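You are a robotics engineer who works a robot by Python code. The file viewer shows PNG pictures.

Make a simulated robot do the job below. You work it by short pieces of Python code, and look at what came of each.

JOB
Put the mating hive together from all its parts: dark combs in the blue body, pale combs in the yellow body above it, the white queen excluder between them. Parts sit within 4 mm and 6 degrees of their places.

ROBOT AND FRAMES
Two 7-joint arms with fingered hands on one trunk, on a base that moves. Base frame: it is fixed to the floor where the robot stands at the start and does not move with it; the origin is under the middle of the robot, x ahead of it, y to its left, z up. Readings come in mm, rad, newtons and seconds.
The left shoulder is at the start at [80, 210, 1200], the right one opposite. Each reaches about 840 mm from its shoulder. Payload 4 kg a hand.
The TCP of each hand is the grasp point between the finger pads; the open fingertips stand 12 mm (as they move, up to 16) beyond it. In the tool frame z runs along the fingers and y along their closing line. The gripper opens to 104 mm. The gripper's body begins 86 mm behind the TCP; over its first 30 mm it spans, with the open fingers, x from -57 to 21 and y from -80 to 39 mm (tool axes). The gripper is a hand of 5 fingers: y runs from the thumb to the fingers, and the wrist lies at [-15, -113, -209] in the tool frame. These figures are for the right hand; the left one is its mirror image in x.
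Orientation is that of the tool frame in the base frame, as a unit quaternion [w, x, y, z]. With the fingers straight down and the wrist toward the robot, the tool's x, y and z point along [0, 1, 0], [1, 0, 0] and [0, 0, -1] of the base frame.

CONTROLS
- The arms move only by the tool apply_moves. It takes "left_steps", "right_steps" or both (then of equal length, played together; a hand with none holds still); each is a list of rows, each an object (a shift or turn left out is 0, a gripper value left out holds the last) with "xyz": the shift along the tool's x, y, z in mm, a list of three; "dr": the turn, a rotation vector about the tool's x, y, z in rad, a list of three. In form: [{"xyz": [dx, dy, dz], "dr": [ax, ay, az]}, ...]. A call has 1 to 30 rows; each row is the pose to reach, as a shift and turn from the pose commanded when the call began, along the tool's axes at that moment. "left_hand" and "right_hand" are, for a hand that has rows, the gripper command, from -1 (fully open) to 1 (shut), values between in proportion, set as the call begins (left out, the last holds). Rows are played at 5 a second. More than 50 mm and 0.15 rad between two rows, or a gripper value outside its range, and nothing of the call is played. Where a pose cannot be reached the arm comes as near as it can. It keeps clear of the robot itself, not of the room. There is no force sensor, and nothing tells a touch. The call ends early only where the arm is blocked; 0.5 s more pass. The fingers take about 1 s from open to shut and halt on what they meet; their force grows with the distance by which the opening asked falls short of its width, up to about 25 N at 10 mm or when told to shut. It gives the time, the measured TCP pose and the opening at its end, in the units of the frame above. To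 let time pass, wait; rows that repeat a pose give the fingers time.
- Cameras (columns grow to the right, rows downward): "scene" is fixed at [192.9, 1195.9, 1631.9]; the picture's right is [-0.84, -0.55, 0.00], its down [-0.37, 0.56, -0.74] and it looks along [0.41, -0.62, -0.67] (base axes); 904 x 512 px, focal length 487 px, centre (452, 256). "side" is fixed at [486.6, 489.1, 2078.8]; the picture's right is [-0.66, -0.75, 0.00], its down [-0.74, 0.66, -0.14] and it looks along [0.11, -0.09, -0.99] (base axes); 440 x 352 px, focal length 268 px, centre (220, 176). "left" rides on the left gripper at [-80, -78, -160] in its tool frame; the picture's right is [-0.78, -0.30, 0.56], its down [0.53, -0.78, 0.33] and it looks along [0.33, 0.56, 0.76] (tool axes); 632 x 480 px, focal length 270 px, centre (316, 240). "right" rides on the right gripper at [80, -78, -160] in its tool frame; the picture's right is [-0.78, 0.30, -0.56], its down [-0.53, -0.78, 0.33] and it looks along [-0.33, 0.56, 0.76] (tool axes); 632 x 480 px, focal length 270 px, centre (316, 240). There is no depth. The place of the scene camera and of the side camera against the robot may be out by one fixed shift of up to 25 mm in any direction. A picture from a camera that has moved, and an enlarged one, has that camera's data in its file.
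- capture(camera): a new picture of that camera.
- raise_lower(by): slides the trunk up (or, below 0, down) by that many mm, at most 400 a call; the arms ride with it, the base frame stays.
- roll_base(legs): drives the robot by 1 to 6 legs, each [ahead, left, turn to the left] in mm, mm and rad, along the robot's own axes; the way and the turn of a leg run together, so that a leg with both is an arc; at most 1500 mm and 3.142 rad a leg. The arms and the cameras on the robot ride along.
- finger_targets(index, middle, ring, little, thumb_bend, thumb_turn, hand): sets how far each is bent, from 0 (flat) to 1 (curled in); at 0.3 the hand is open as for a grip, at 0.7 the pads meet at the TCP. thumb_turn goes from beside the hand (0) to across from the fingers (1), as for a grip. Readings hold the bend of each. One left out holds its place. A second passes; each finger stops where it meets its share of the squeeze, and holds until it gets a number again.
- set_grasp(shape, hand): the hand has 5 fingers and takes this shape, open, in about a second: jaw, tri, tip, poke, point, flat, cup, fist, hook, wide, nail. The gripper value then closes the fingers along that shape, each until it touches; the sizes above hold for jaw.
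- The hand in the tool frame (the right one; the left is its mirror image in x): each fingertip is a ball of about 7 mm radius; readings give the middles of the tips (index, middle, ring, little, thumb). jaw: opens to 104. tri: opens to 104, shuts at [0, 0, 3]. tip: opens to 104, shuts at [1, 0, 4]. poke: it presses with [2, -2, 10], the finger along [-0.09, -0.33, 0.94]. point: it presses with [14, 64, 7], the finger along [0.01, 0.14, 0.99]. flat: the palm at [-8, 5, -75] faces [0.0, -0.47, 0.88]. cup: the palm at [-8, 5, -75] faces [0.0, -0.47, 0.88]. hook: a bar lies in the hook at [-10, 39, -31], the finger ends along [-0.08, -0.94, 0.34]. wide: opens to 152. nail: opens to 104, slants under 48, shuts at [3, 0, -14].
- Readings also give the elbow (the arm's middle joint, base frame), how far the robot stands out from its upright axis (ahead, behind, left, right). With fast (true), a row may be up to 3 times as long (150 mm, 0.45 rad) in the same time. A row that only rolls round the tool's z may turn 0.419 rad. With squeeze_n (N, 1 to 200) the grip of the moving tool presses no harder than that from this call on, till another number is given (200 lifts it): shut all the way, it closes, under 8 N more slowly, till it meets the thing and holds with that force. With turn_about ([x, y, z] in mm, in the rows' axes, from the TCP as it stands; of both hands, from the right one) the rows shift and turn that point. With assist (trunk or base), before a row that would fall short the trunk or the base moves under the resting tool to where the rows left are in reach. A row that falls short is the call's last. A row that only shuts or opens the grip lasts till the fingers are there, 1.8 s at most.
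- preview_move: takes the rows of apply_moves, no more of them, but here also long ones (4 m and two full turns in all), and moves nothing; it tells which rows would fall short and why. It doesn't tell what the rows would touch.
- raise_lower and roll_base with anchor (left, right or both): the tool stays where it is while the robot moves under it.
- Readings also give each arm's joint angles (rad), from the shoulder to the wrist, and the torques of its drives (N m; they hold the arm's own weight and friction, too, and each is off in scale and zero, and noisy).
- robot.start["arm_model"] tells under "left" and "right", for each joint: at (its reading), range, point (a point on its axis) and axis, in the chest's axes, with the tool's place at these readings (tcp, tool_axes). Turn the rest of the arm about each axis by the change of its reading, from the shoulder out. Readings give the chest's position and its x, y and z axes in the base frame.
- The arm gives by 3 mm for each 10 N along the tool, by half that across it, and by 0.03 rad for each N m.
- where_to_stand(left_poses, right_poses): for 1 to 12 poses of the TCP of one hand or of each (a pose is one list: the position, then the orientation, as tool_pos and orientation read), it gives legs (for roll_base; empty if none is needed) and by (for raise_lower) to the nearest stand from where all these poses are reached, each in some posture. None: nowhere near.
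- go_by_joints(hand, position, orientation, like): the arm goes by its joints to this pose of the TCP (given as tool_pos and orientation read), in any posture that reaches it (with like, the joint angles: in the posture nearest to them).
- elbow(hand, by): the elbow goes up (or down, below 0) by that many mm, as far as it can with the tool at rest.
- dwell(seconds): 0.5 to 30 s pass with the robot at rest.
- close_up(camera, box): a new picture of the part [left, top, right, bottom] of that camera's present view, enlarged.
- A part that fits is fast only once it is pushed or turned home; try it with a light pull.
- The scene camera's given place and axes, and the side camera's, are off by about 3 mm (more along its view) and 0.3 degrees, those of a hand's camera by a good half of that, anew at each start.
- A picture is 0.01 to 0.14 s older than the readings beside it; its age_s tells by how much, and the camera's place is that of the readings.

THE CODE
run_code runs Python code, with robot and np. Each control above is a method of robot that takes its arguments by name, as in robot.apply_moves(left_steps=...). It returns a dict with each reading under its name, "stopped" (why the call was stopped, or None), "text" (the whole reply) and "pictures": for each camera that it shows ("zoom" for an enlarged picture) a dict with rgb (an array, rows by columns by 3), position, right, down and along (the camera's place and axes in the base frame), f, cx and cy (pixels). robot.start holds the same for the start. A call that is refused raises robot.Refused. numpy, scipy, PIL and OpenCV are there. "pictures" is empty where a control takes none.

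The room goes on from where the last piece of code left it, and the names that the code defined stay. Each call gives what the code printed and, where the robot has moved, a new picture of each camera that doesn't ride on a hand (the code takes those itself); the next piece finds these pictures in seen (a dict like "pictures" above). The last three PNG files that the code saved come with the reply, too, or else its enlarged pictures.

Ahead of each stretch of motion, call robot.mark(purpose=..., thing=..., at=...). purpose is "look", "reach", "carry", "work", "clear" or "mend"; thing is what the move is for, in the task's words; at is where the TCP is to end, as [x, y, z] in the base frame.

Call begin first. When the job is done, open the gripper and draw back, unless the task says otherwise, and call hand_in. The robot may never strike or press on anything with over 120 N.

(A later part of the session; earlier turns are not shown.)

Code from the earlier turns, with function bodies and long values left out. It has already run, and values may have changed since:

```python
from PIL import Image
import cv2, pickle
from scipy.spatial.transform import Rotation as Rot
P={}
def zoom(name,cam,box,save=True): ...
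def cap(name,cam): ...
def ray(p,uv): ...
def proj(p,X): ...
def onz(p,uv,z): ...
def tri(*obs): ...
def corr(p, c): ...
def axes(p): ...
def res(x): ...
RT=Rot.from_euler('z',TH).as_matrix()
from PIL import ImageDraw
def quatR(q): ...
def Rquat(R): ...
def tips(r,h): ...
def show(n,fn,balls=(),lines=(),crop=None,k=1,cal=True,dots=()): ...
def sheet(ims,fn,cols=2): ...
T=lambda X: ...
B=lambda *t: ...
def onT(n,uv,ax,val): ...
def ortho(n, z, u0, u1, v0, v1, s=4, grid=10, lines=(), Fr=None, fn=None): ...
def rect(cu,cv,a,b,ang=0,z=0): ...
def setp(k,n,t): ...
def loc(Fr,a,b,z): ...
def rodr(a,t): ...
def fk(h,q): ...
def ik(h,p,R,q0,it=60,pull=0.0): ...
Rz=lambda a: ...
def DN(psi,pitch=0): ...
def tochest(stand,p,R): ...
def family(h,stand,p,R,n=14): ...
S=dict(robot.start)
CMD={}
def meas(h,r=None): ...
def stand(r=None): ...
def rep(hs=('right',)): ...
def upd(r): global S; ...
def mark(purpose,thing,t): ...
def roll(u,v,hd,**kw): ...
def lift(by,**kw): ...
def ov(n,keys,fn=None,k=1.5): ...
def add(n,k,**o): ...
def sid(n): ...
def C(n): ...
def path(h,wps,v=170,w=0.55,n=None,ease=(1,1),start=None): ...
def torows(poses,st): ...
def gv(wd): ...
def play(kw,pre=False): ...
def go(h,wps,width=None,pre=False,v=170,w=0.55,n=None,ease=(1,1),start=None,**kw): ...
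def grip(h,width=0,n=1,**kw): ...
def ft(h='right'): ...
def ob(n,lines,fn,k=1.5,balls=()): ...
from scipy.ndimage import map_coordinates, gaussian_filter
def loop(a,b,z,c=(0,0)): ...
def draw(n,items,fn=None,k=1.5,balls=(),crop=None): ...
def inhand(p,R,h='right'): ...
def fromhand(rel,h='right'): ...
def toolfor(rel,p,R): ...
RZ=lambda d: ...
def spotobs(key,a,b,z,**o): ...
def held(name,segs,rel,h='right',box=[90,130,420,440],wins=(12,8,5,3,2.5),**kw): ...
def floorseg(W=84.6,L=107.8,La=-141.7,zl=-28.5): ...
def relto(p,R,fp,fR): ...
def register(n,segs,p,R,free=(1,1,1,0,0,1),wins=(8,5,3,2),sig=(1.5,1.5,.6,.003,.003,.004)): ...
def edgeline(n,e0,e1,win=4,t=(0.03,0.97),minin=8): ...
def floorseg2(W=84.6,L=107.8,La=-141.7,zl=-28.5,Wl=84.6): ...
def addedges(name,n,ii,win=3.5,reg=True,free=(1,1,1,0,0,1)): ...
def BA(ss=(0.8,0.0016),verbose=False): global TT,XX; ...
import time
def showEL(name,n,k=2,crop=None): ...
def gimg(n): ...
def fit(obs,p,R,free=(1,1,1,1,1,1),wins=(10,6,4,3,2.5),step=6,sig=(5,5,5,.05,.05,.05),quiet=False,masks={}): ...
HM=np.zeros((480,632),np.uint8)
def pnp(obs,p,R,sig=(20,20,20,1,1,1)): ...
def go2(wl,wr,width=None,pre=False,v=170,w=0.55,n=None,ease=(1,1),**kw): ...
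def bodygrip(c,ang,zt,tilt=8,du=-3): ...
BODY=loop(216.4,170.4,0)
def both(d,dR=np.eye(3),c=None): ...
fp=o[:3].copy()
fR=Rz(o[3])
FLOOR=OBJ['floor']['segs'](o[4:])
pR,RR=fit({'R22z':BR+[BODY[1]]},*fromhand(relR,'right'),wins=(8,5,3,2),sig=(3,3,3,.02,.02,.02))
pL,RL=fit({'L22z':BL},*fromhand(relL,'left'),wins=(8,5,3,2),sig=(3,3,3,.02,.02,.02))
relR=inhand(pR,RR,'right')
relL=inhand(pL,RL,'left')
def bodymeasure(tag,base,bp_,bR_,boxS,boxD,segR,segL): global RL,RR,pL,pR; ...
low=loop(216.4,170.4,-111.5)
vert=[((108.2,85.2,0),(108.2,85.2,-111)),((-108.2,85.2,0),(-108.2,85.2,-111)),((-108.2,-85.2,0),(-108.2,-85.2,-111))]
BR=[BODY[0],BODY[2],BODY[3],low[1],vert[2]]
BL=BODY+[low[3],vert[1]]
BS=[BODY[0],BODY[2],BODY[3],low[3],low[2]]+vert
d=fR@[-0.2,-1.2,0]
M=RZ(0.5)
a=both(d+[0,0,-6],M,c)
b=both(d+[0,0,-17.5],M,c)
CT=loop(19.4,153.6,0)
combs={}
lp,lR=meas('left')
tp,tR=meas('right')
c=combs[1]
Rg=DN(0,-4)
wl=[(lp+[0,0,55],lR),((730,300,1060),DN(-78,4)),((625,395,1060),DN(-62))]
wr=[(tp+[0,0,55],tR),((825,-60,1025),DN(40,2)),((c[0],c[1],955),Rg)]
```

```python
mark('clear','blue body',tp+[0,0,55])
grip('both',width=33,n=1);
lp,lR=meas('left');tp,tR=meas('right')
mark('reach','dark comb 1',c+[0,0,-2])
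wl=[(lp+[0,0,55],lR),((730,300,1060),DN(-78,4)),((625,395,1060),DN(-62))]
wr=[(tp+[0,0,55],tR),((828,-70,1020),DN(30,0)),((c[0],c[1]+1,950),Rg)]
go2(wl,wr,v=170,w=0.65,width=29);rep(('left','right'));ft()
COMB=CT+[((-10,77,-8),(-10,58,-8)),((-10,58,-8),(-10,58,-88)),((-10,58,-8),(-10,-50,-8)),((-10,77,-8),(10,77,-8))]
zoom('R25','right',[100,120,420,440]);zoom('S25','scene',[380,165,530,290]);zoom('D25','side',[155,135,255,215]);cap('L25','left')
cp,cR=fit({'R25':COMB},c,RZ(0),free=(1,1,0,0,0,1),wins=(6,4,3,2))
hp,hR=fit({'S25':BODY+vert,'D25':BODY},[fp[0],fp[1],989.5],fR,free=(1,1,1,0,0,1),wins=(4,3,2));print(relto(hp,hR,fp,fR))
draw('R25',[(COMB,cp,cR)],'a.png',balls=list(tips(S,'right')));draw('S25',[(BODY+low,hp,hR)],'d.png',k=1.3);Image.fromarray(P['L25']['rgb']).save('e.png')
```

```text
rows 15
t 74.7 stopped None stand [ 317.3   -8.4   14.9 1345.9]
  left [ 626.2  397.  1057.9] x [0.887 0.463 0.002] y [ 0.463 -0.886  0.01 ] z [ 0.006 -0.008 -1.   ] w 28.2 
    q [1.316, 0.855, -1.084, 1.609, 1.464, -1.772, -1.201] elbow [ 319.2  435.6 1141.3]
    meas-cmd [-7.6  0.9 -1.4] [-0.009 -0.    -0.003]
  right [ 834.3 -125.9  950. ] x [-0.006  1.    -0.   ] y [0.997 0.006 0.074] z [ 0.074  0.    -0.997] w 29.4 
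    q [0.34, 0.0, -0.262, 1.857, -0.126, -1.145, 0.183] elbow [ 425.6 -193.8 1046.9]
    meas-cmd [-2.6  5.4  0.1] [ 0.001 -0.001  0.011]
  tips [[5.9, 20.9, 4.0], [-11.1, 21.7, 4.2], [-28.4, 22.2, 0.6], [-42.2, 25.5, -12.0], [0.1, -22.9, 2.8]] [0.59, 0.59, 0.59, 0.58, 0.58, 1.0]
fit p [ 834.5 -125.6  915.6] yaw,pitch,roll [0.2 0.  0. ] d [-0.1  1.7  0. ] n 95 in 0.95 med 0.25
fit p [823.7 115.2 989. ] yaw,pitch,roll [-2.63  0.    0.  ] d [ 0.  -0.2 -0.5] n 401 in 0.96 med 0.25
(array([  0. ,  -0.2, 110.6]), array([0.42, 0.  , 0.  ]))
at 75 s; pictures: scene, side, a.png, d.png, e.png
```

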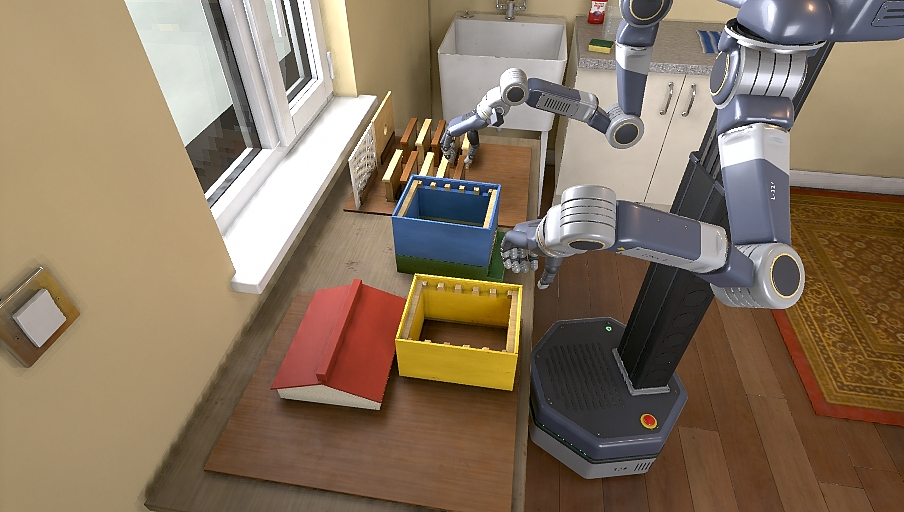

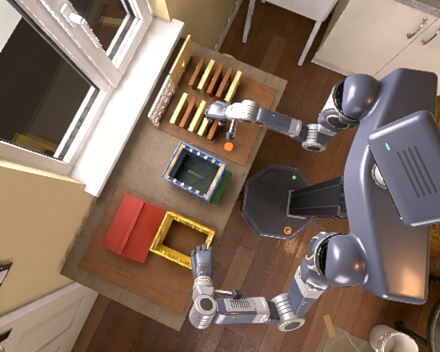

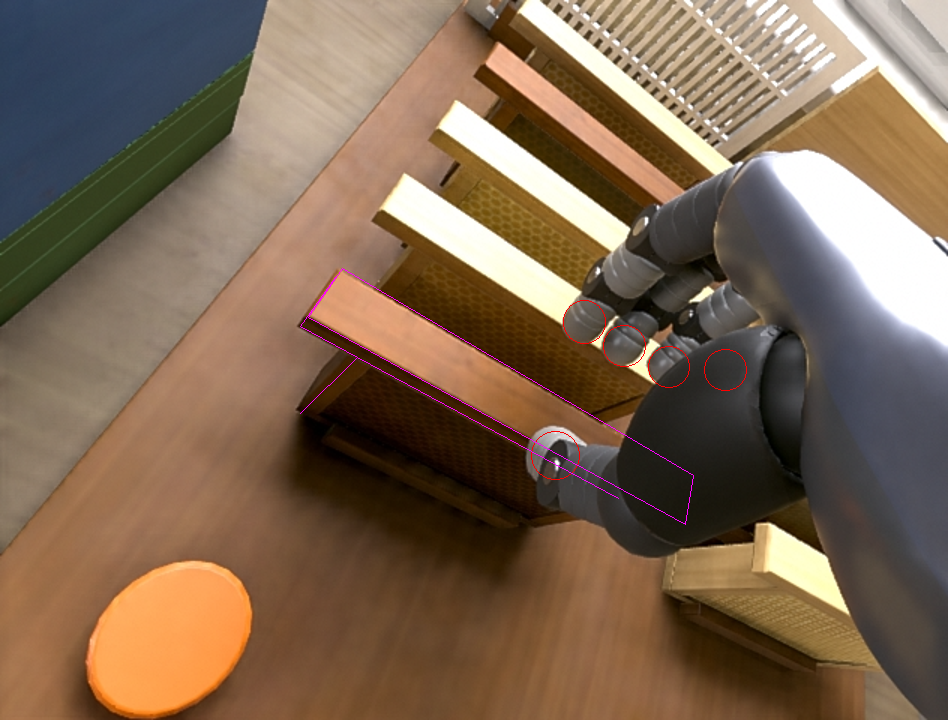

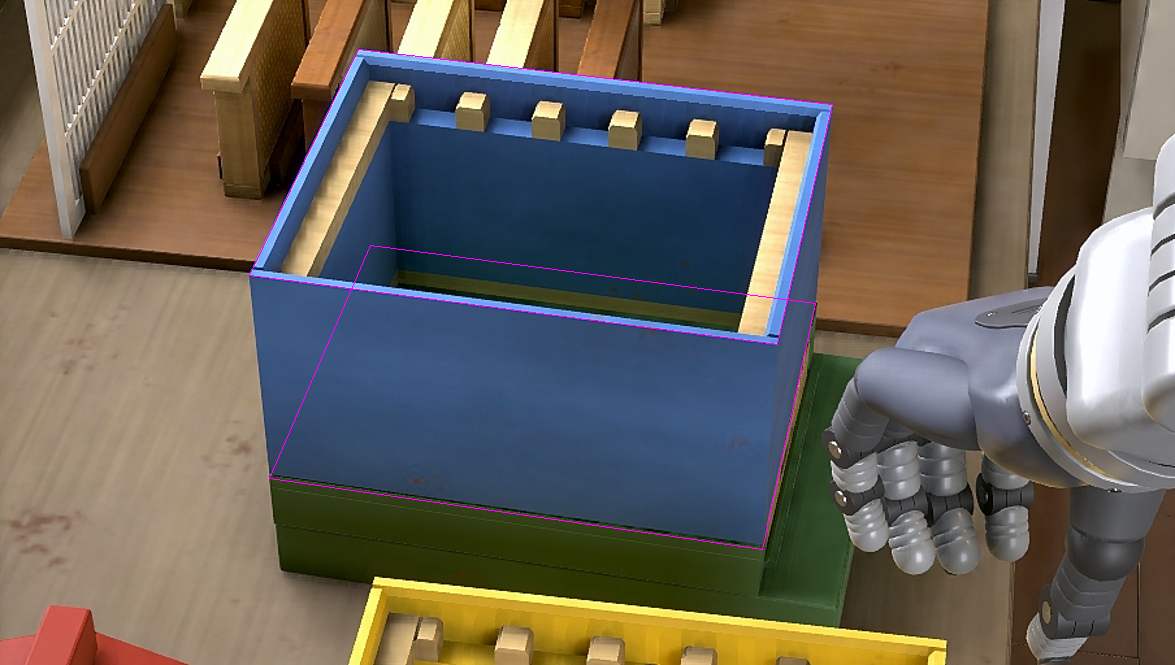

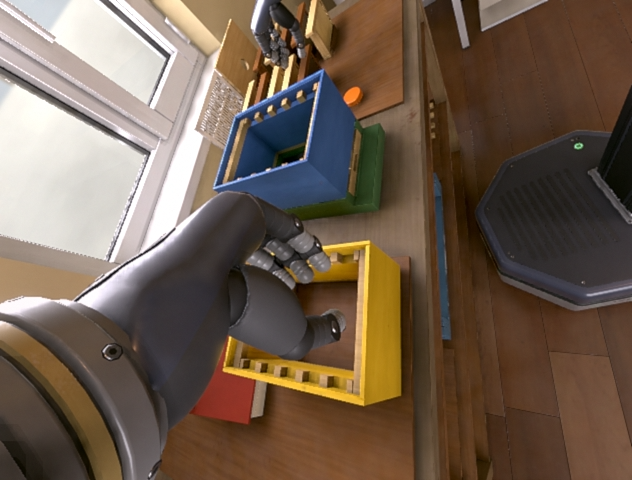

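```python
def vortho(n,u,v0,v1,z0,z1,s=4,lines=()):
    p=C(n);W=int((v1-v0)*s);H=int((z1-z0)*s);jj,ii=np.meshgrid(np.arange(W)+.5,np.arange(H)+.5)
    X=np.stack([np.full_like(jj,u),v1-jj/s,z1-ii/s],-1)@RT.T;uv=proj(p,X).astype(np.float32)-0.5
    im=Image.fromarray(cv2.remap(P[n]['rgb'],uv[...,0],uv[...,1],cv2.INTER_CUBIC));d=ImageDraw.Draw(im);f=lambda v,z:((v1-v)*s,(z1-z)*s)
    for z in np.arange(np.ceil(z0/10)*10,z1,10): d.line([(0,f(0,z)[1]),(6,f(0,z)[1])],fill='white');d.text((8,f(0,z)[1]-5),str(int(z)),fill='white')
    for v in np.arange(np.ceil(v0/20)*20,v1,20): d.line([(f(v,0)[0],0),(f(v,0)[0],6)],fill='white');d.text((f(v,0)[0]-8,8),str(int(v)),fill='white')
    for L in lines: d.line([f(*a) for a in L],fill=(255,0,255))
    return im
sheet([vortho('R_a',824.5,-215,-40,820,925),vortho('R2',824.5,-215,-40,820,925),vortho('L_a',1096,-235,-10,820,995,3),vortho('R_b',1095,-445,-220,820,995,3)],'d.png')
g=np.array([cp[0]-0.2,cp[1]+1,913.3])
go('right',[(g,Rg)],v=60);rep()
tt=tips(S,'right')@RT-cp;print(np.round(tt,1))
```

```text
rows 5
t 76.2 stopped None stand [ 317.3   -8.4   14.9 1347.5]
  right [ 832.6 -125.2  915.7] x [ 0.001  1.    -0.002] y [ 0.997 -0.001  0.082] z [ 0.082 -0.002 -0.997] w 29.7 
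    q [0.337, -0.042, -0.258, 1.77, -0.154, -1.016, 0.209] elbow [ 412.4 -193.  1048. ]
    meas-cmd [-4.2  4.8  2.5] [-0.001 -0.014  0.009]
[[ 19.3   6.3  -2.2]
 [ 20.1 -10.7  -2.3]
 [ 20.3 -28.    1.4]
 [ 22.6 -41.8  14.2]
 [-24.4   0.5  -4.6]]
at 76 s; pictures: scene, side, d.png
```

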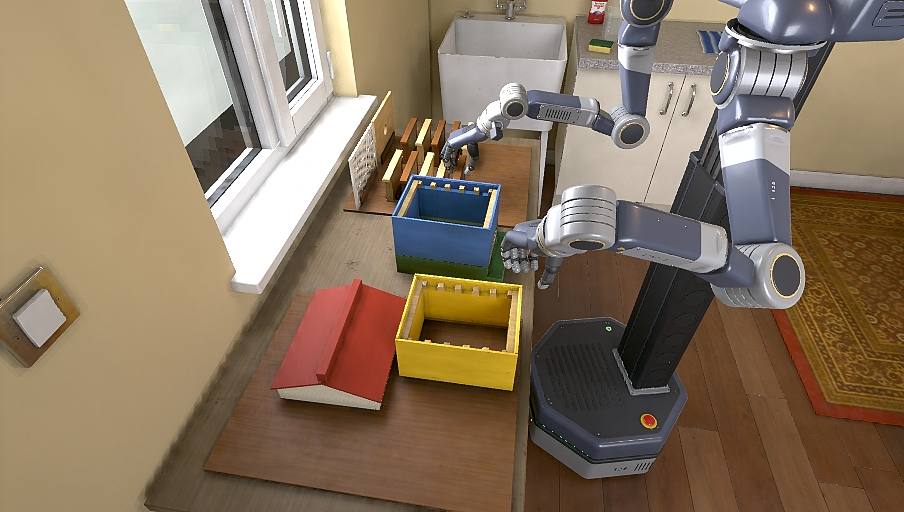

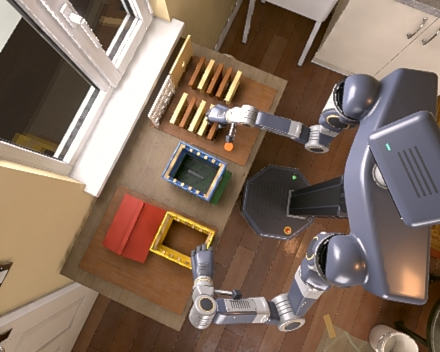

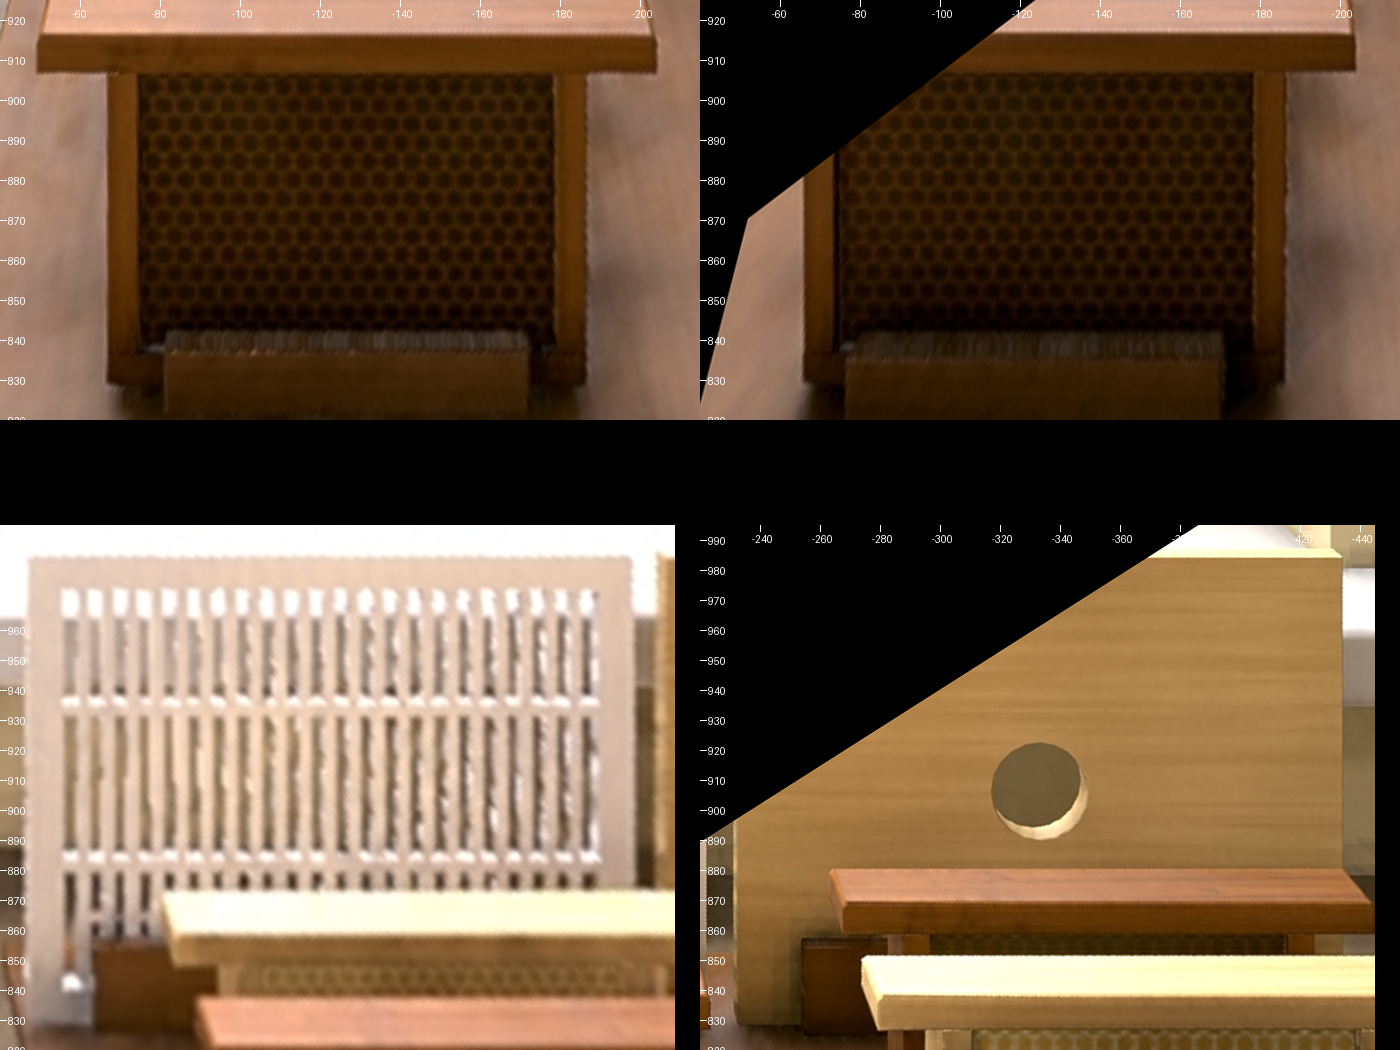

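```python
CT=loop(19.6,154.4,0)
COMB=CT+[((-10,77.3,-9.3),(-10,-60,-9.3)),((-10,60,-9.3),(-10,60,-87.5)),((-10,77.3,-9.3),(10,77.3,-9.3))]
def closeat(h,p,R,n=6,**kw):
    rows=torows([(p,R)],meas(h))*n;k={h+'_steps':rows,h+'_hand':1.0};k.update(kw);play(k)
tp,tR=meas('right')
closeat('right',np.array([cp[0]-0.5,tp[1],912.3]),tR,squeeze_n=12);rep();ft()
zoom('R26','right',[100,120,420,440])
cp,cR=fit({'R26':COMB},cp+[0,0,.5],RZ(0),wins=(8,5,3,2),sig=(2,2,.5,.02,.02,.05));rel=inhand(cp,cR)
print(np.round((tips(S,'right')@RT-cp)@cR,1))
draw('R26',[(COMB,cp,cR)],'a.png',balls=list(tips(S,'right')))
```

```text
t 77.7 stopped None stand [ 317.3   -8.4   14.9 1346.5]
  right [ 834.9 -124.7  915. ] x [-0.001  1.    -0.001] y [0.996 0.001 0.086] z [ 0.086 -0.001 -0.996] w 16.0 
    q [0.339, -0.037, -0.257, 1.763, -0.148, -1.007, 0.206] elbow [ 417.4 -193.  1045.9]
    meas-cmd [-3.3  5.4  5.2] [-0.    -0.018  0.011]
  tips [[6.2, 12.5, 3.1], [-10.8, 11.3, 2.9], [-28.1, 12.1, -0.1], [-43.1, 9.7, -11.6], [-0.2, -16.9, 2.7]] [0.66, 0.67, 0.66, 0.69, 0.61, 1.0]
fit p [ 834.5 -125.8  916. ] yaw,pitch,roll [-0.97  0.06 -0.48] d [ 0.  -0.2 -0.1] n 92 in 0.76 med 0.27
[[ 13.    7.6  -3. ]
 [ 12.1  -9.4  -3. ]
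 [ 12.9 -26.7  -0.1]
 [  9.8 -41.9  11.1]
 [-16.2   0.7  -5.2]]
at 78 s; pictures: scene, side, a.png
```

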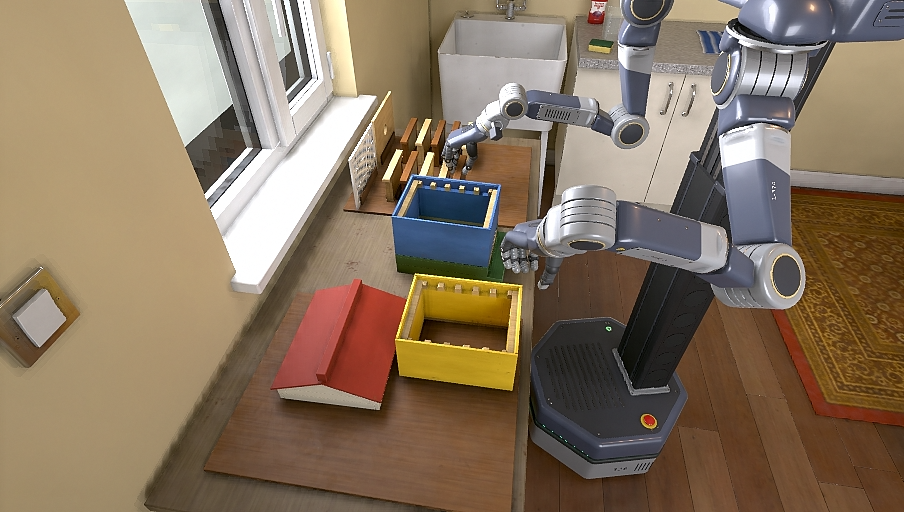

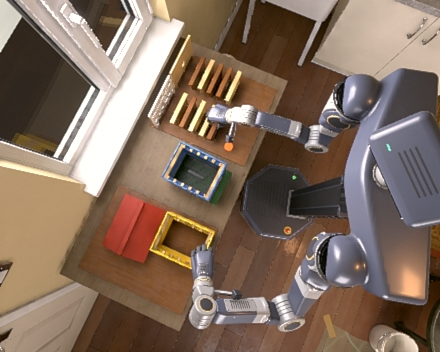

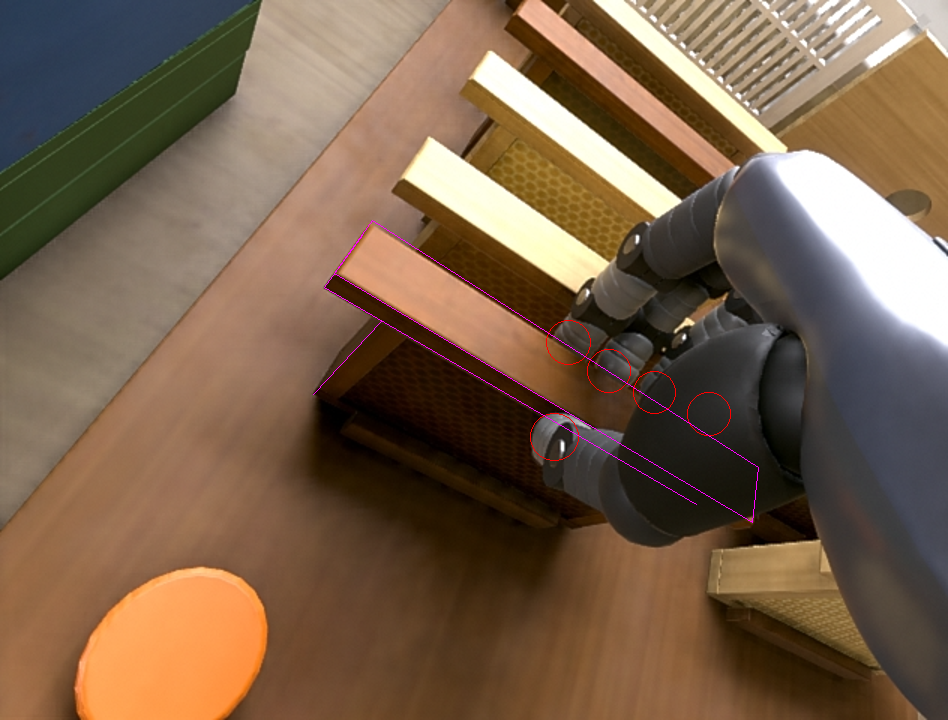

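```python
tp,tR=meas('right')
mark('mend','dark comb 1',tp+[0,0,-4])
M=Rot.from_rotvec([np.radians(2.0),0,0]).as_matrix()
play({'right_steps':torows([(tp+[0,0,-2.0],tR@M)],(tp,tR))*2,'right_hand':gv(27)});rep()
print(np.round((tips(S,'right')@RT-cp)@cR,1))
```

```text
t 78.6 stopped None stand [ 317.3   -8.4   14.9 1346.5]
  right [ 838.1 -126.8  916.2] x [-0.002  1.    -0.004] y [0.998 0.002 0.057] z [ 0.057 -0.004 -0.998] w 23.5 
    q [0.335, -0.005, -0.258, 1.749, -0.14, -1.054, 0.204] elbow [ 423.1 -195.  1045.6]
    meas-cmd [-0.   3.2  8.4] [-0.003 -0.024  0.012]
[[ 20.9   5.1  -3.1]
 [ 21.4 -11.3  -0.9]
 [ 21.4 -28.7   1.5]
 [ 17.9 -42.2  12.6]
 [-19.3  -0.7  -3.8]]
at 79 s; pictures: scene, side
```

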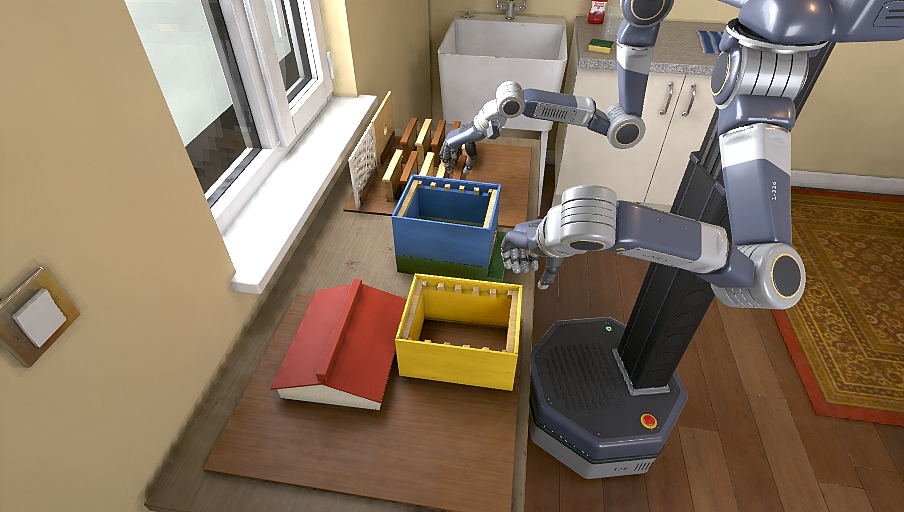

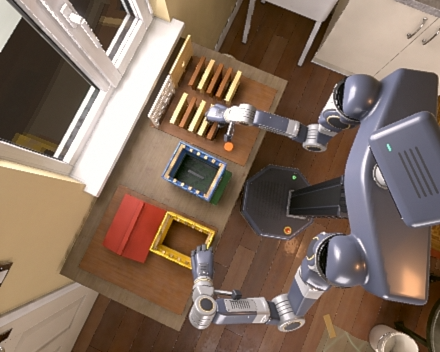

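```python
print(S['right_joint torques'])
zoom('S27','scene',[425,125,495,185]);zoom('L27','left',[235,0,335,90]);zoom('R27','right',[250,190,410,370])
tr=list(tips(S,'right'))
show('S27','a.png',balls=tr,k=1.5);show('L27','d.png',balls=tr,k=1.6);show('R27','e.png',balls=tr,k=1.6)
```

```text
[0.41, 0.12, 0.95, -0.24, 0.1, -1.11, 0.06]
at 79 s; pictures: a.png, d.png, e.png
```

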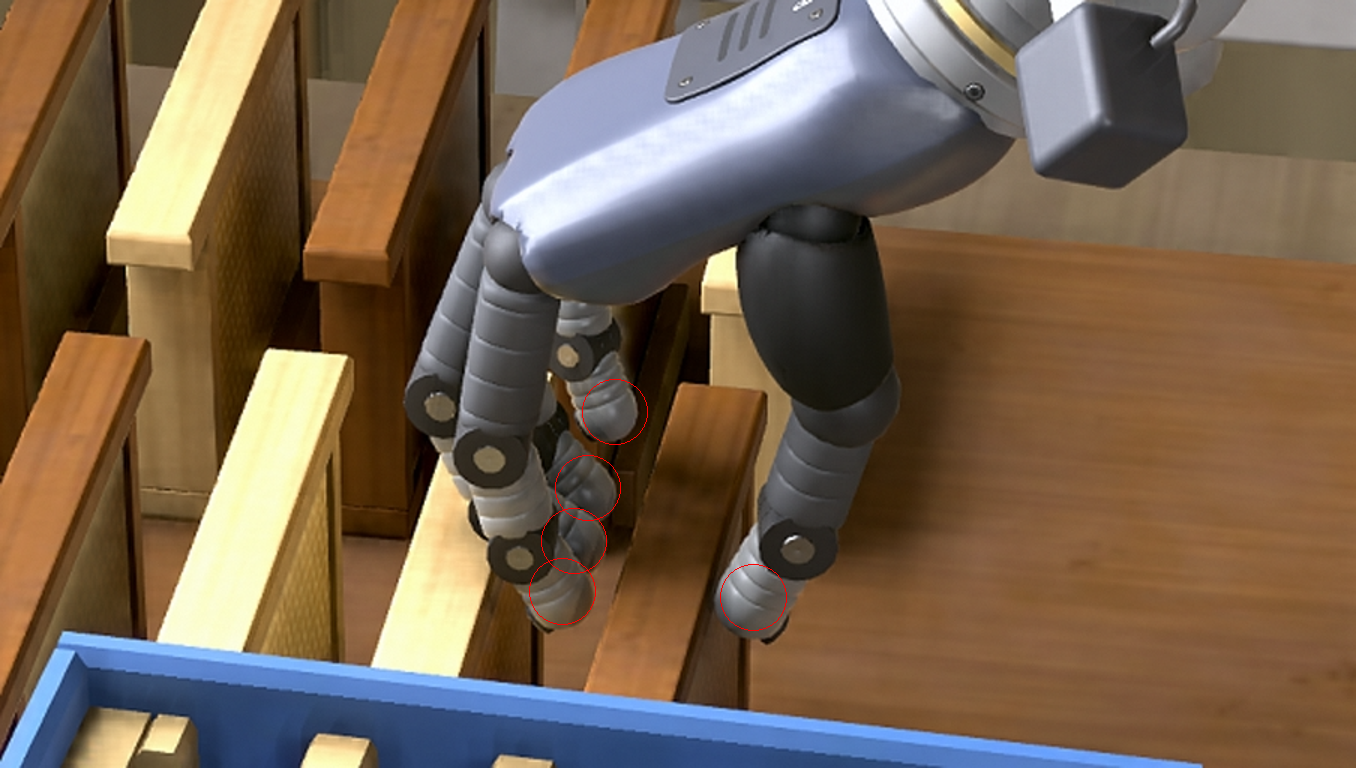

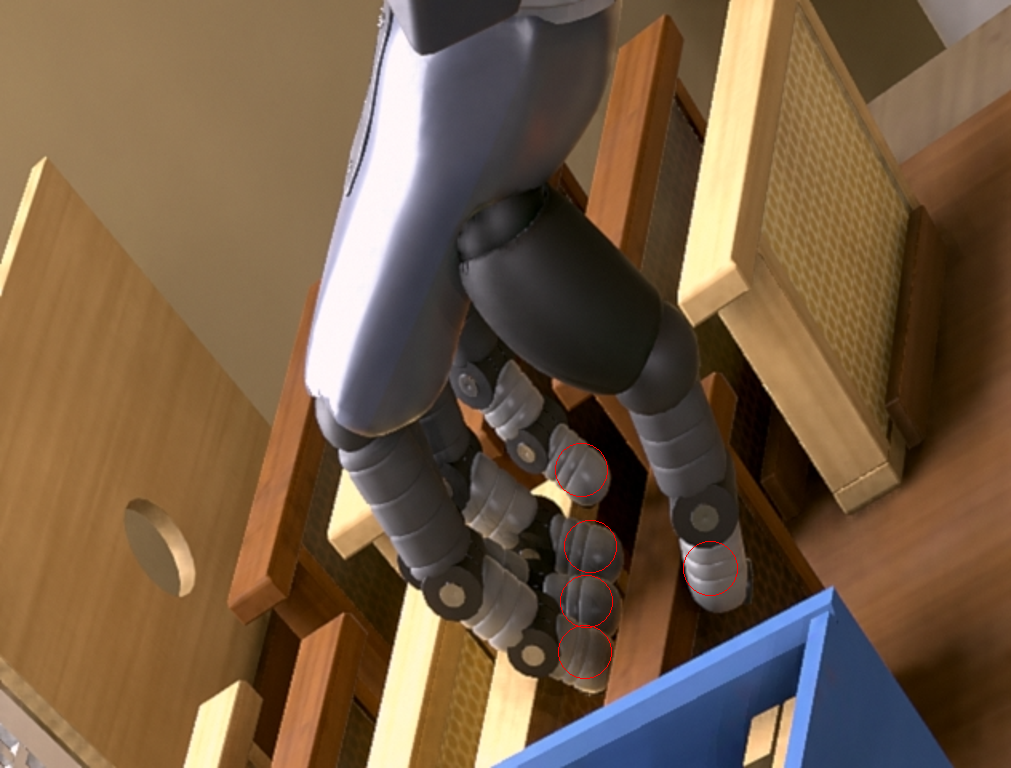

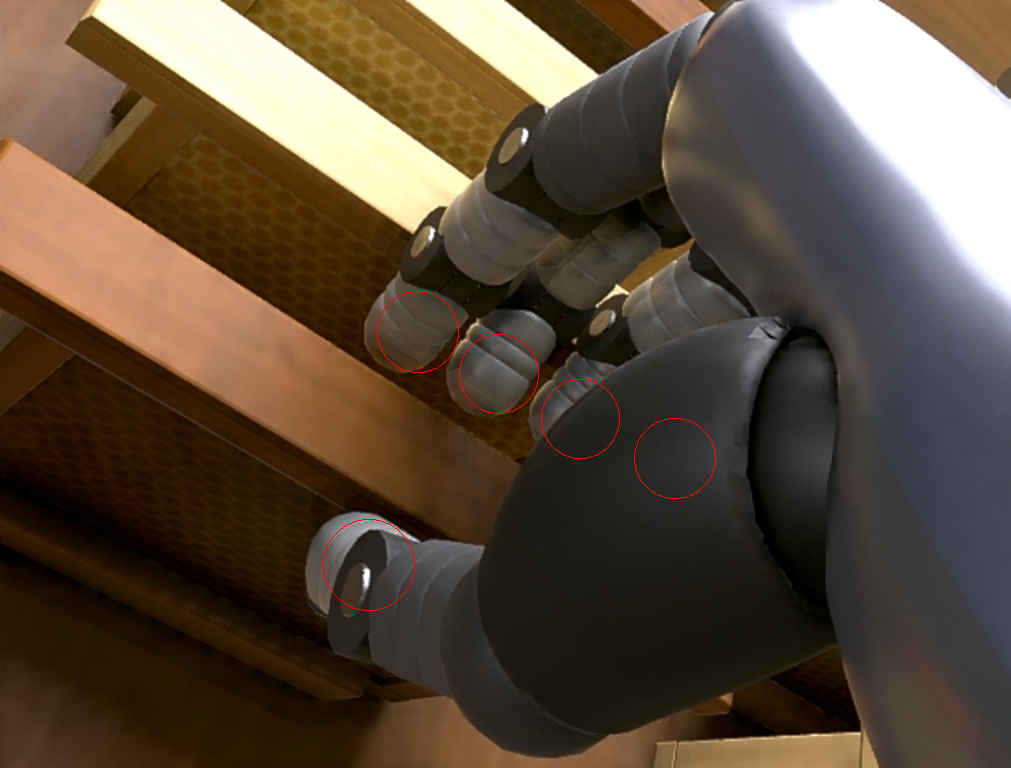

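```python
tp,tR=meas('right')
for nm,s_,l_,r_ in [('index DIP',(520,558),(534,655),(425,241)),('index PIP',(489,459),(453,596),(514,146)),('thumb IP',(797,548),(704,517),(355,587))]:
    X,e=tri((C('S27'),np.array(s_)/1.5),(C('L27'),np.array(l_)/1.6),(C('R27'),np.array(r_)/1.6));print(nm,'tool',np.round(tR.T@(RT.T@X-tp),1),'comb',np.round(RT.T@X-cp,1),e)
    X,e=tri((C('S27'),np.array(s_)/1.5),(C('R27'),np.array(r_)/1.6));print(nm,'tool',np.round(tR.T@(RT.T@X-tp),1),e)
X,e=tri((C('S27'),np.array((478,516))/1.5),(C('R27'),np.array((520,300))/1.6));print('mid DIP rough',np.round(tR.T@(RT.T@X-tp),1),e)
ft()
```

```text
index DIP tool [15.4 25.1 -7.7] comb [28.2 14.5  9.3] [1.1, 1.3, 0.6]
index DIP tool [16.2 25.1 -9. ] [0.5, 0.5]
index PIP tool [ 17.7  32.5 -31.9] comb [34.2 16.9 33.8] [1.3, 1.2, 0.6]
index PIP tool [ 18.3  32.6 -33. ] [0.7, 0.7]
thumb IP tool [  9.9 -32.7 -15.7] comb [-30.    8.9  13.9] [1.4, 1.1, 0.7]
thumb IP tool [ 11.4 -32.7 -17.7] [0.7, 0.7]
mid DIP rough [-12.8  37.    3. ] [2.9, 2.9]
  tips [[5.7, 17.2, 4.3], [-10.7, 17.5, 2.0], [-28.1, 17.3, -0.5], [-41.5, 14.2, -11.8], [0.6, -23.1, 2.6]] [0.62, 0.64, 0.63, 0.66, 0.59, 1.0]
at 79 s; pictures: none, as the robot has not moved
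```

```python
def ontool(n,uv,x):
    o,d=ray(C(n),uv);o=tR.T@(RT.T@o-tp);d=tR.T@RT.T@d;return o+d*(x-o[0])/d[0]
print('index DIP',ontool('S27',np.array((520,558))/1.5,15.5),'mid DIP',ontool('S27',np.array((501,516))/1.5,-1),'mid PIP',ontool('S27',np.array((439,406))/1.5,0.5))
print('ring DIP',ontool('R27',np.array((604,322))/1.6,-18.5),'little DIP',ontool('S27',np.array((568,355))/1.5,-34))
print('mid DIP in comb frame',tp+tR@ontool('S27',np.array((501,516))/1.5,-1)-cp)
def DNr(psi,pitch,roll): return DN(psi,pitch)@Rot.from_rotvec([0,np.radians(roll),0]).as_matrix()
tipsT=np.array([[6,14.6,4],[-11,14.6,4],[-28,14.6,0],[0,-14.6,2.7]])
for pit,ro in [(-4,0),(-12,0),(-12,-7),(-15,-8),(-18,-8),(-10,-12)]:
    R=DNr(0,pit,ro);t=tipsT@R.T;print(pit,ro,'tips z',np.round(t[:,2]-t[0,2],1),'knuckle rel. mid tip',np.round(R@[0,13.5,-8.5],1))
```

```text
index DIP [15.5  25.55 -8.98] mid DIP [-1.    32.272 -7.943] mid PIP [  0.5    46.534 -33.572]
ring DIP [-18.5    28.314 -13.726] little DIP [-34.     24.271 -28.844]
mid DIP in comb frame [35.355 -1.874  9.941]
-4 0 tips z [ 0.   0.   4.  -0.7] knuckle rel. mid tip [12.9  0.   9.4]
-12 0 tips z [ 0.   0.   3.9 -4.8] knuckle rel. mid tip [11.4  0.  11.1]
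-12 -7 tips z [ 0.   2.   7.9 -4.1] knuckle rel. mid tip [11.5  1.  11.1]
-15 -8 tips z [ 0.   2.3  8.4 -5.5] knuckle rel. mid tip [10.9  1.2 11.6]
-18 -8 tips z [ 0.   2.3  8.3 -7. ] knuckle rel. mid tip [10.2  1.2 12.2]
-10 -12 tips z [ 0.   3.5 10.8 -2.6] knuckle rel. mid tip [11.9  1.8 10.5]
at 79 s; pictures: none, as the robot has not moved
```

```python
def anchor(h,dp,dr): CMD[h]=(CMD[h][0]+dp,Rot.from_rotvec(dr).as_matrix()@CMD[h][1])
anchor('right',np.array([-2.9,5.0,0.6]),[0.001,-0.001,0.010])
RG=DNr(0,-9,-8)
def combgrip(c,yaw=0,depth=4.8,bias=-0.8):
    R=RZ(yaw)@RG;mid=R@np.array([-11,14.6,4.]);ctr=R@np.array([-1.5,0,3.4])
    b=RZ(yaw)@[bias,0,0]
    return np.array([c[0]-ctr[0]+b[0],c[1]-ctr[1]+b[1],c[2]-depth-mid[2]]),R
cp=np.array([834.5,-125.8,916.1]);g=combgrip(cp);print(g[0],CMD['right'][0])
go('right',[g],n=3,start=CMD['right']);rep();print(S['right_joint torques'])
print(np.round((tips(S,'right')@RT-cp),1))
```

```text
[ 833.206 -123.841  911.416] [ 835.176 -125.026  908.411]
rows 3
t 79.9 stopped None stand [ 317.3   -8.4   14.9 1345. ]
  right [ 833.3 -124.7  910.4] x [ 0.025  0.99  -0.142] y [ 0.988 -0.003  0.154] z [ 0.152 -0.144 -0.978] w 25.2 
    q [0.279, -0.079, -0.316, 1.752, -0.421, -0.955, 0.365] elbow [ 403.6 -197.3 1048.3]
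    meas-cmd [ 0.1 -0.9 -1. ] [-0.004  0.002 -0.003]
[-0.13, 5.72, 0.79, 6.24, -0.33, 0.73, -0.02]
[[ 17.8   6.9  -7.7]
 [ 18.  -10.3  -4. ]
 [ 17.4 -27.4   1.6]
 [ 13.3 -39.1  14.7]
 [-22.3   1.  -11.8]]
at 80 s; pictures: scene, side
```

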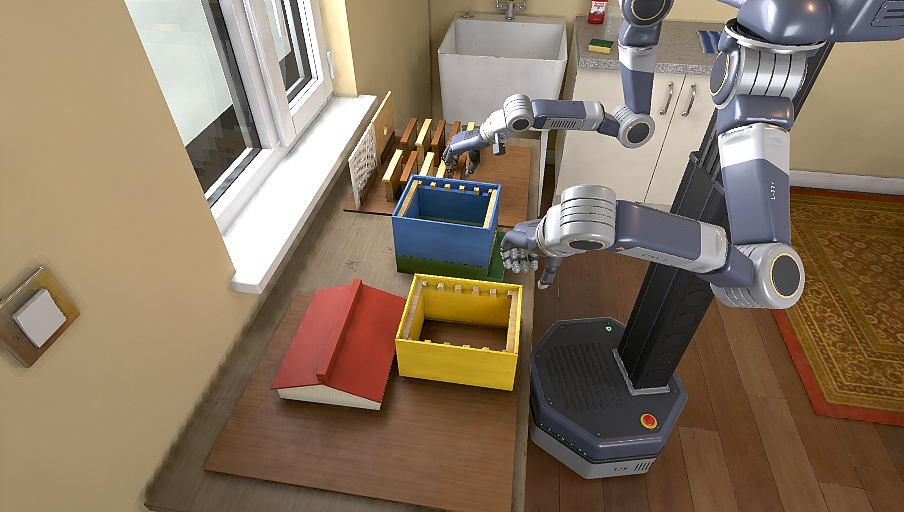

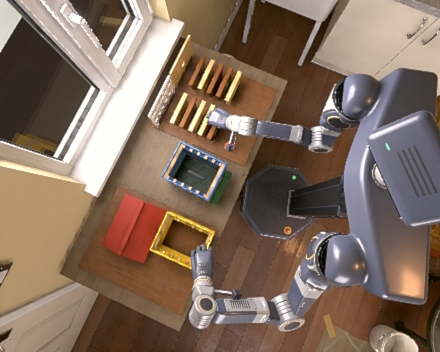

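```python
tp,tR=meas('right')
mark('reach','dark comb 1',tp)
closeat('right',tp+[0,0,1.0],tR,n=5,squeeze_n=12);rep()
zoom('R28','right',[100,120,420,440])
cp,cR=fit({'R28':COMB},cp,RZ(0),wins=(8,5,3,2),sig=(2,2,.5,.02,.02,.05));rel=inhand(cp,cR)
print(np.round((tips(S,'right')@RT-cp)@cR,1))
aH=Rot.from_matrix(hR).as_euler('ZYX',degrees=True)[0]
def slot(k): return hp+hR@[(3-k)*35.0,0,-14.8]
mark('carry','dark comb 1',toolfor(rel,slot(4),hR)[0])
tp,tR=meas('right')
go('right',[(tp+[0,0,45],tR)],v=70);rep();ft()
zoom('S29','scene',[415,115,505,195])
zoom('R29','right',[100,120,420,440]);cp,cR=fit({'R29':COMB,'S29':COMB[:5]},*fromhand(rel),wins=(10,6,4,2.5),sig=(2,2,2,.05,.05,.05))
r2=inhand(cp,cR);print(r2[0]-rel[0]);rel=r2
print(np.round((tips(S,'right')@RT-cp)@cR,1))
draw('R29',[(COMB,cp,cR)],'a.png',balls=list(tips(S,'right')));draw('S29',[(COMB,cp,cR)],'d.png',k=1.3)
```

```text
t 81.1 stopped None stand [ 317.3   -8.4   14.9 1345.1]
  right [ 832.1 -124.4  911.6] x [ 0.023  0.99  -0.14 ] y [ 0.988 -0.001  0.153] z [ 0.151 -0.142 -0.978] w 13.3 
    q [0.279, -0.079, -0.314, 1.756, -0.417, -0.958, 0.36] elbow [ 403.6 -197.3 1048.3]
    meas-cmd [-1.1 -0.6 -0.8] [-0.003  0.003 -0.002]
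fit p [ 831.9 -126.7  915.9] yaw,pitch,roll [-0.56 -0.62  0.67] d [-2.6 -0.9 -0.2] n 87 in 0.74 med 0.36
[[ 13.2   7.7  -7.3]
 [ 14.   -8.7  -4.5]
 [ 13.7 -25.1   0.8]
 [  7.6 -38.   14.9]
 [-16.1   1.3  -8.8]]
rows 5
t 83.1 stopped None stand [ 317.3   -8.4   14.9 1345.1]
  right [ 831.9 -127.3  957.3] x [ 0.023  0.99  -0.138] y [ 0.988 -0.001  0.152] z [ 0.15  -0.14  -0.979] w 12.0 
    q [0.272, -0.038, -0.316, 1.878, -0.379, -1.112, 0.302] elbow [ 415.1 -197.2 1048.1]
    meas-cmd [-1.1 -3.3 -0.1] [-0.001  0.004 -0.002]
  tips [[6.1, 12.4, 5.2], [-10.6, 13.0, 3.3], [-28.0, 12.7, 0.0], [-42.6, 9.7, -11.6], [0.6, -15.0, 2.5]] [0.65, 0.65, 0.66, 0.7, 0.64, 1.0]
fit p [ 833.5 -130.2  958.1] yaw,pitch,roll [-2.48 -1.98  2.02] d [ 1.7 -0.6 -3.5] n 149 in 0.62 med 0.67
[-0.059  1.191  3.724]
[[ 11.1   8.5  -5.6]
 [ 11.9  -7.6  -0.7]
 [ 11.6 -24.2   5.4]
 [  7.6 -36.8  19. ]
 [-16.3   2.3  -5.2]]
at 83 s; pictures: scene, side, a.png, d.png
```

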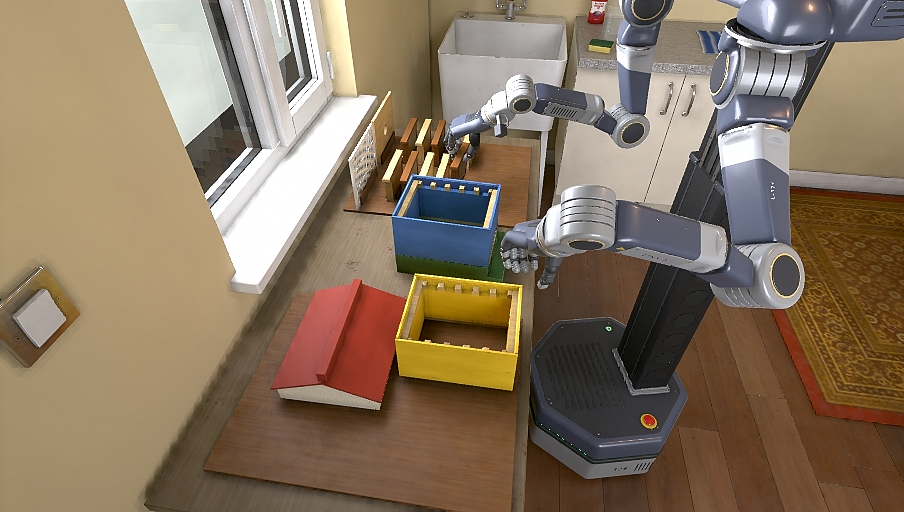

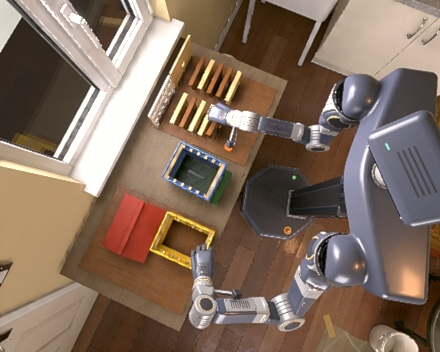

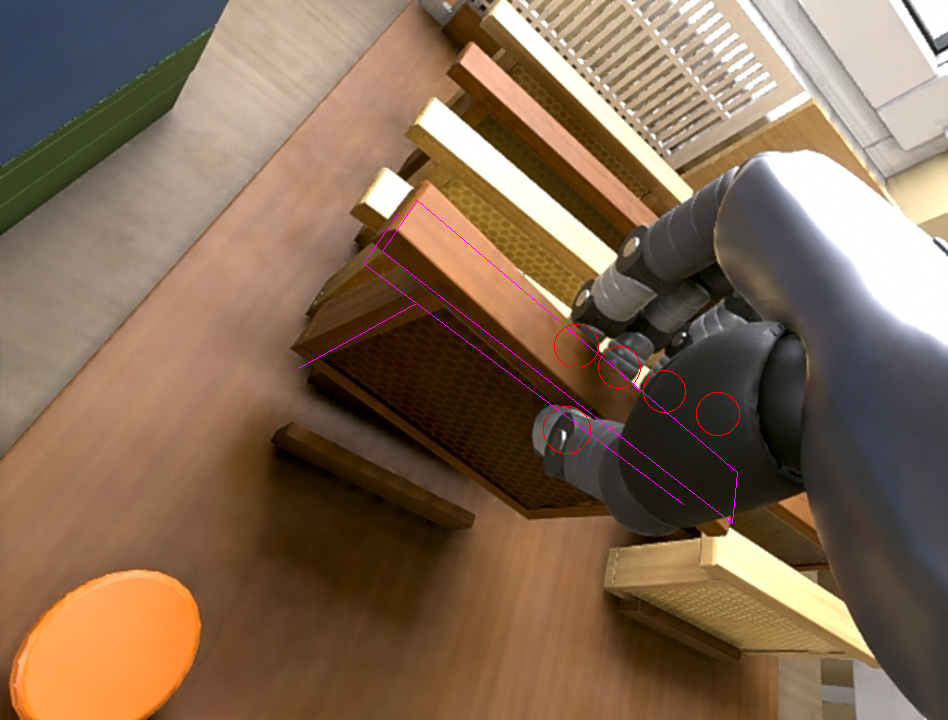

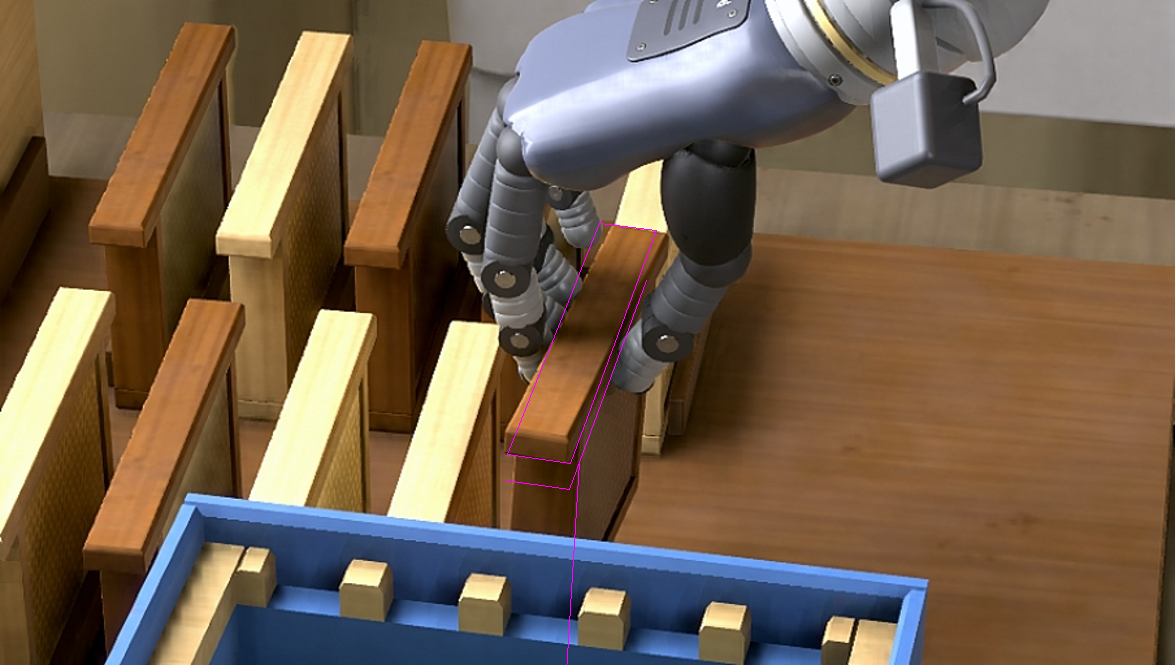

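```python
GG={}
def grads(n,s):
    key=(n,id(P[n]),s)
    if key not in GG:
        G=gimg(n);GG[key]=(gaussian_filter(G,(s,s,0),order=(0,1,0)).astype(np.float32)*s,gaussian_filter(G,(s,s,0),order=(1,0,0)).astype(np.float32)*s)
    return GG[key]
def score(obs,ps,Rs,s,m=9):
    tot=np.zeros(len(ps))
    for n,segs in obs.items():
        c=C(n);gx,gy=grads(n,s);H,Wd=gx.shape[:2];sg=np.array(segs,float);t=np.linspace(0.06,0.94,m)
        A=sg[:,0,None,:]+t[None,:,None]*(sg[:,1]-sg[:,0])[:,None,:]
        W=(ps[:,None,None,:]+np.einsum('kij,smj->ksmi',Rs,A))@RT.T;q=proj(c,W)
        d=q[:,:,-1]-q[:,:,0];L=np.linalg.norm(d,axis=-1,keepdims=True)+1e-6;d=d/L
        ok=(q[...,0]>1)&(q[...,0]<Wd-2)&(q[...,1]>1)&(q[...,1]<H-2)
        if n[0] in 'LR':
            nat=(q-[c['cx'],c['cy']])*269.8/c['f']+[316,240]
            if n[0]=='L': nat[...,0]=632-nat[...,0]
            ok&=HM[np.clip(nat[...,1],0,479).astype(int),np.clip(nat[...,0],0,631).astype(int)]==0
        xi=np.clip(q[...,0],0,Wd-1).astype(int);yi=np.clip(q[...,1],0,H-1).astype(int)
        a=gx[yi,xi];b=gy[yi,xi]
        gn=-a*d[:,:,None,1:2]+b*d[:,:,None,0:1];gt=a*d[:,:,None,0:1]+b*d[:,:,None,1:2]
        v=np.sqrt(np.clip(np.linalg.norm(gn,axis=-1)-0.8*np.linalg.norm(gt,axis=-1),0,2.5))*ok
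        w=np.sqrt(np.clip(np.linalg.norm(sg[:,1]-sg[:,0],axis=1),20,100)/50)
        tot+=((v.sum(2)/np.maximum(ok.sum(2),m*0.5))*w).sum(1)
    return tot
def search(obs,p,R,sp=(2,2,2),sr=(4,4,4),piv=(0,0,0),N=4000,seed=0,refine=True,**kw):
    rs=np.random.RandomState(seed);s0=np.r_[sp,np.radians(sr)];piv=np.array(piv,float);p=np.array(p,float)
    def mk(X):
        Rs=Rot.from_rotvec(X[:,3:]).as_matrix()@R;return p+R@piv+X[:,:3]-Rs@piv,Rs
    X=rs.randn(N,6)*s0
    for s,k,top in ((3.5,0.35,60),(2.5,0.2,40),(1.8,0.12,25),(1.2,0.06,15),(1.0,0.03,10)):
        sc=score(obs,*mk(X),s)-0.04*((X/(s0+1e-9))**2).sum(1);E=X[np.argsort(-sc)[:top]]
        X=np.r_[E,E[rs.randint(top,size=N//2)]+rs.randn(N//2,6)*s0*k]
    sc=score(obs,*mk(X),1.0)-0.04*((X/(s0+1e-9))**2).sum(1);ps,Rs=mk(X[[sc.argmax()]])
    if refine: return fit(obs,ps[0],Rs[0],wins=(2.5,2),sig=(1,1,1,.02,.02,.02),**kw)
    return ps[0],Rs[0]
CRh=CT+[((-10,77.3,-9.3),(-10,-20,-9.3)),((-10,60,-25),(-10,60,-87.5)),((-10,60,-87.5),(-10,-60,-87.5)),((-10,77.3,-9.3),(10,77.3,-9.3)),((10,60,-30),(10,60,-87.5)),((-10,-60,-60),(-10,-60,-87.5))]
CS=CT+[((-10,77.3,-9.3),(10,77.3,-9.3)),((-10,60,-15),(-10,60,-50)),((10,60,-25),(10,60,-50))]
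t0=time.time()
cp,cR=search({'R29':CRh,'S29':CS},np.array([831.8,-129.6,961.6]),RZ(-2),piv=(0,0,-7),sr=(5,4,3));print(time.time()-t0)
rel=inhand(cp,cR);print(np.round((tips(S,'right')@RT-cp)@cR,1))
draw('R29',[(CRh,cp,cR)],'a.png',balls=list(tips(S,'right')));draw('S29',[(CS,cp,cR)],'d.png',k=1.3)
```

```text
fit p [ 830.9 -127.9  964. ] yaw,pitch,roll [-4.32 -2.76  5.68] d [0.1 0.  0.1] n 221 in 0.87 med 0.36
2.819345235824585
[[ 13.2   5.8 -12. ]
 [ 14.5  -9.9  -6.3]
 [ 14.9 -26.1   1. ]
 [ 11.5 -37.9  15.3]
 [-14.   -1.2 -10.8]]
at 83 s; pictures: a.png, d.png
```

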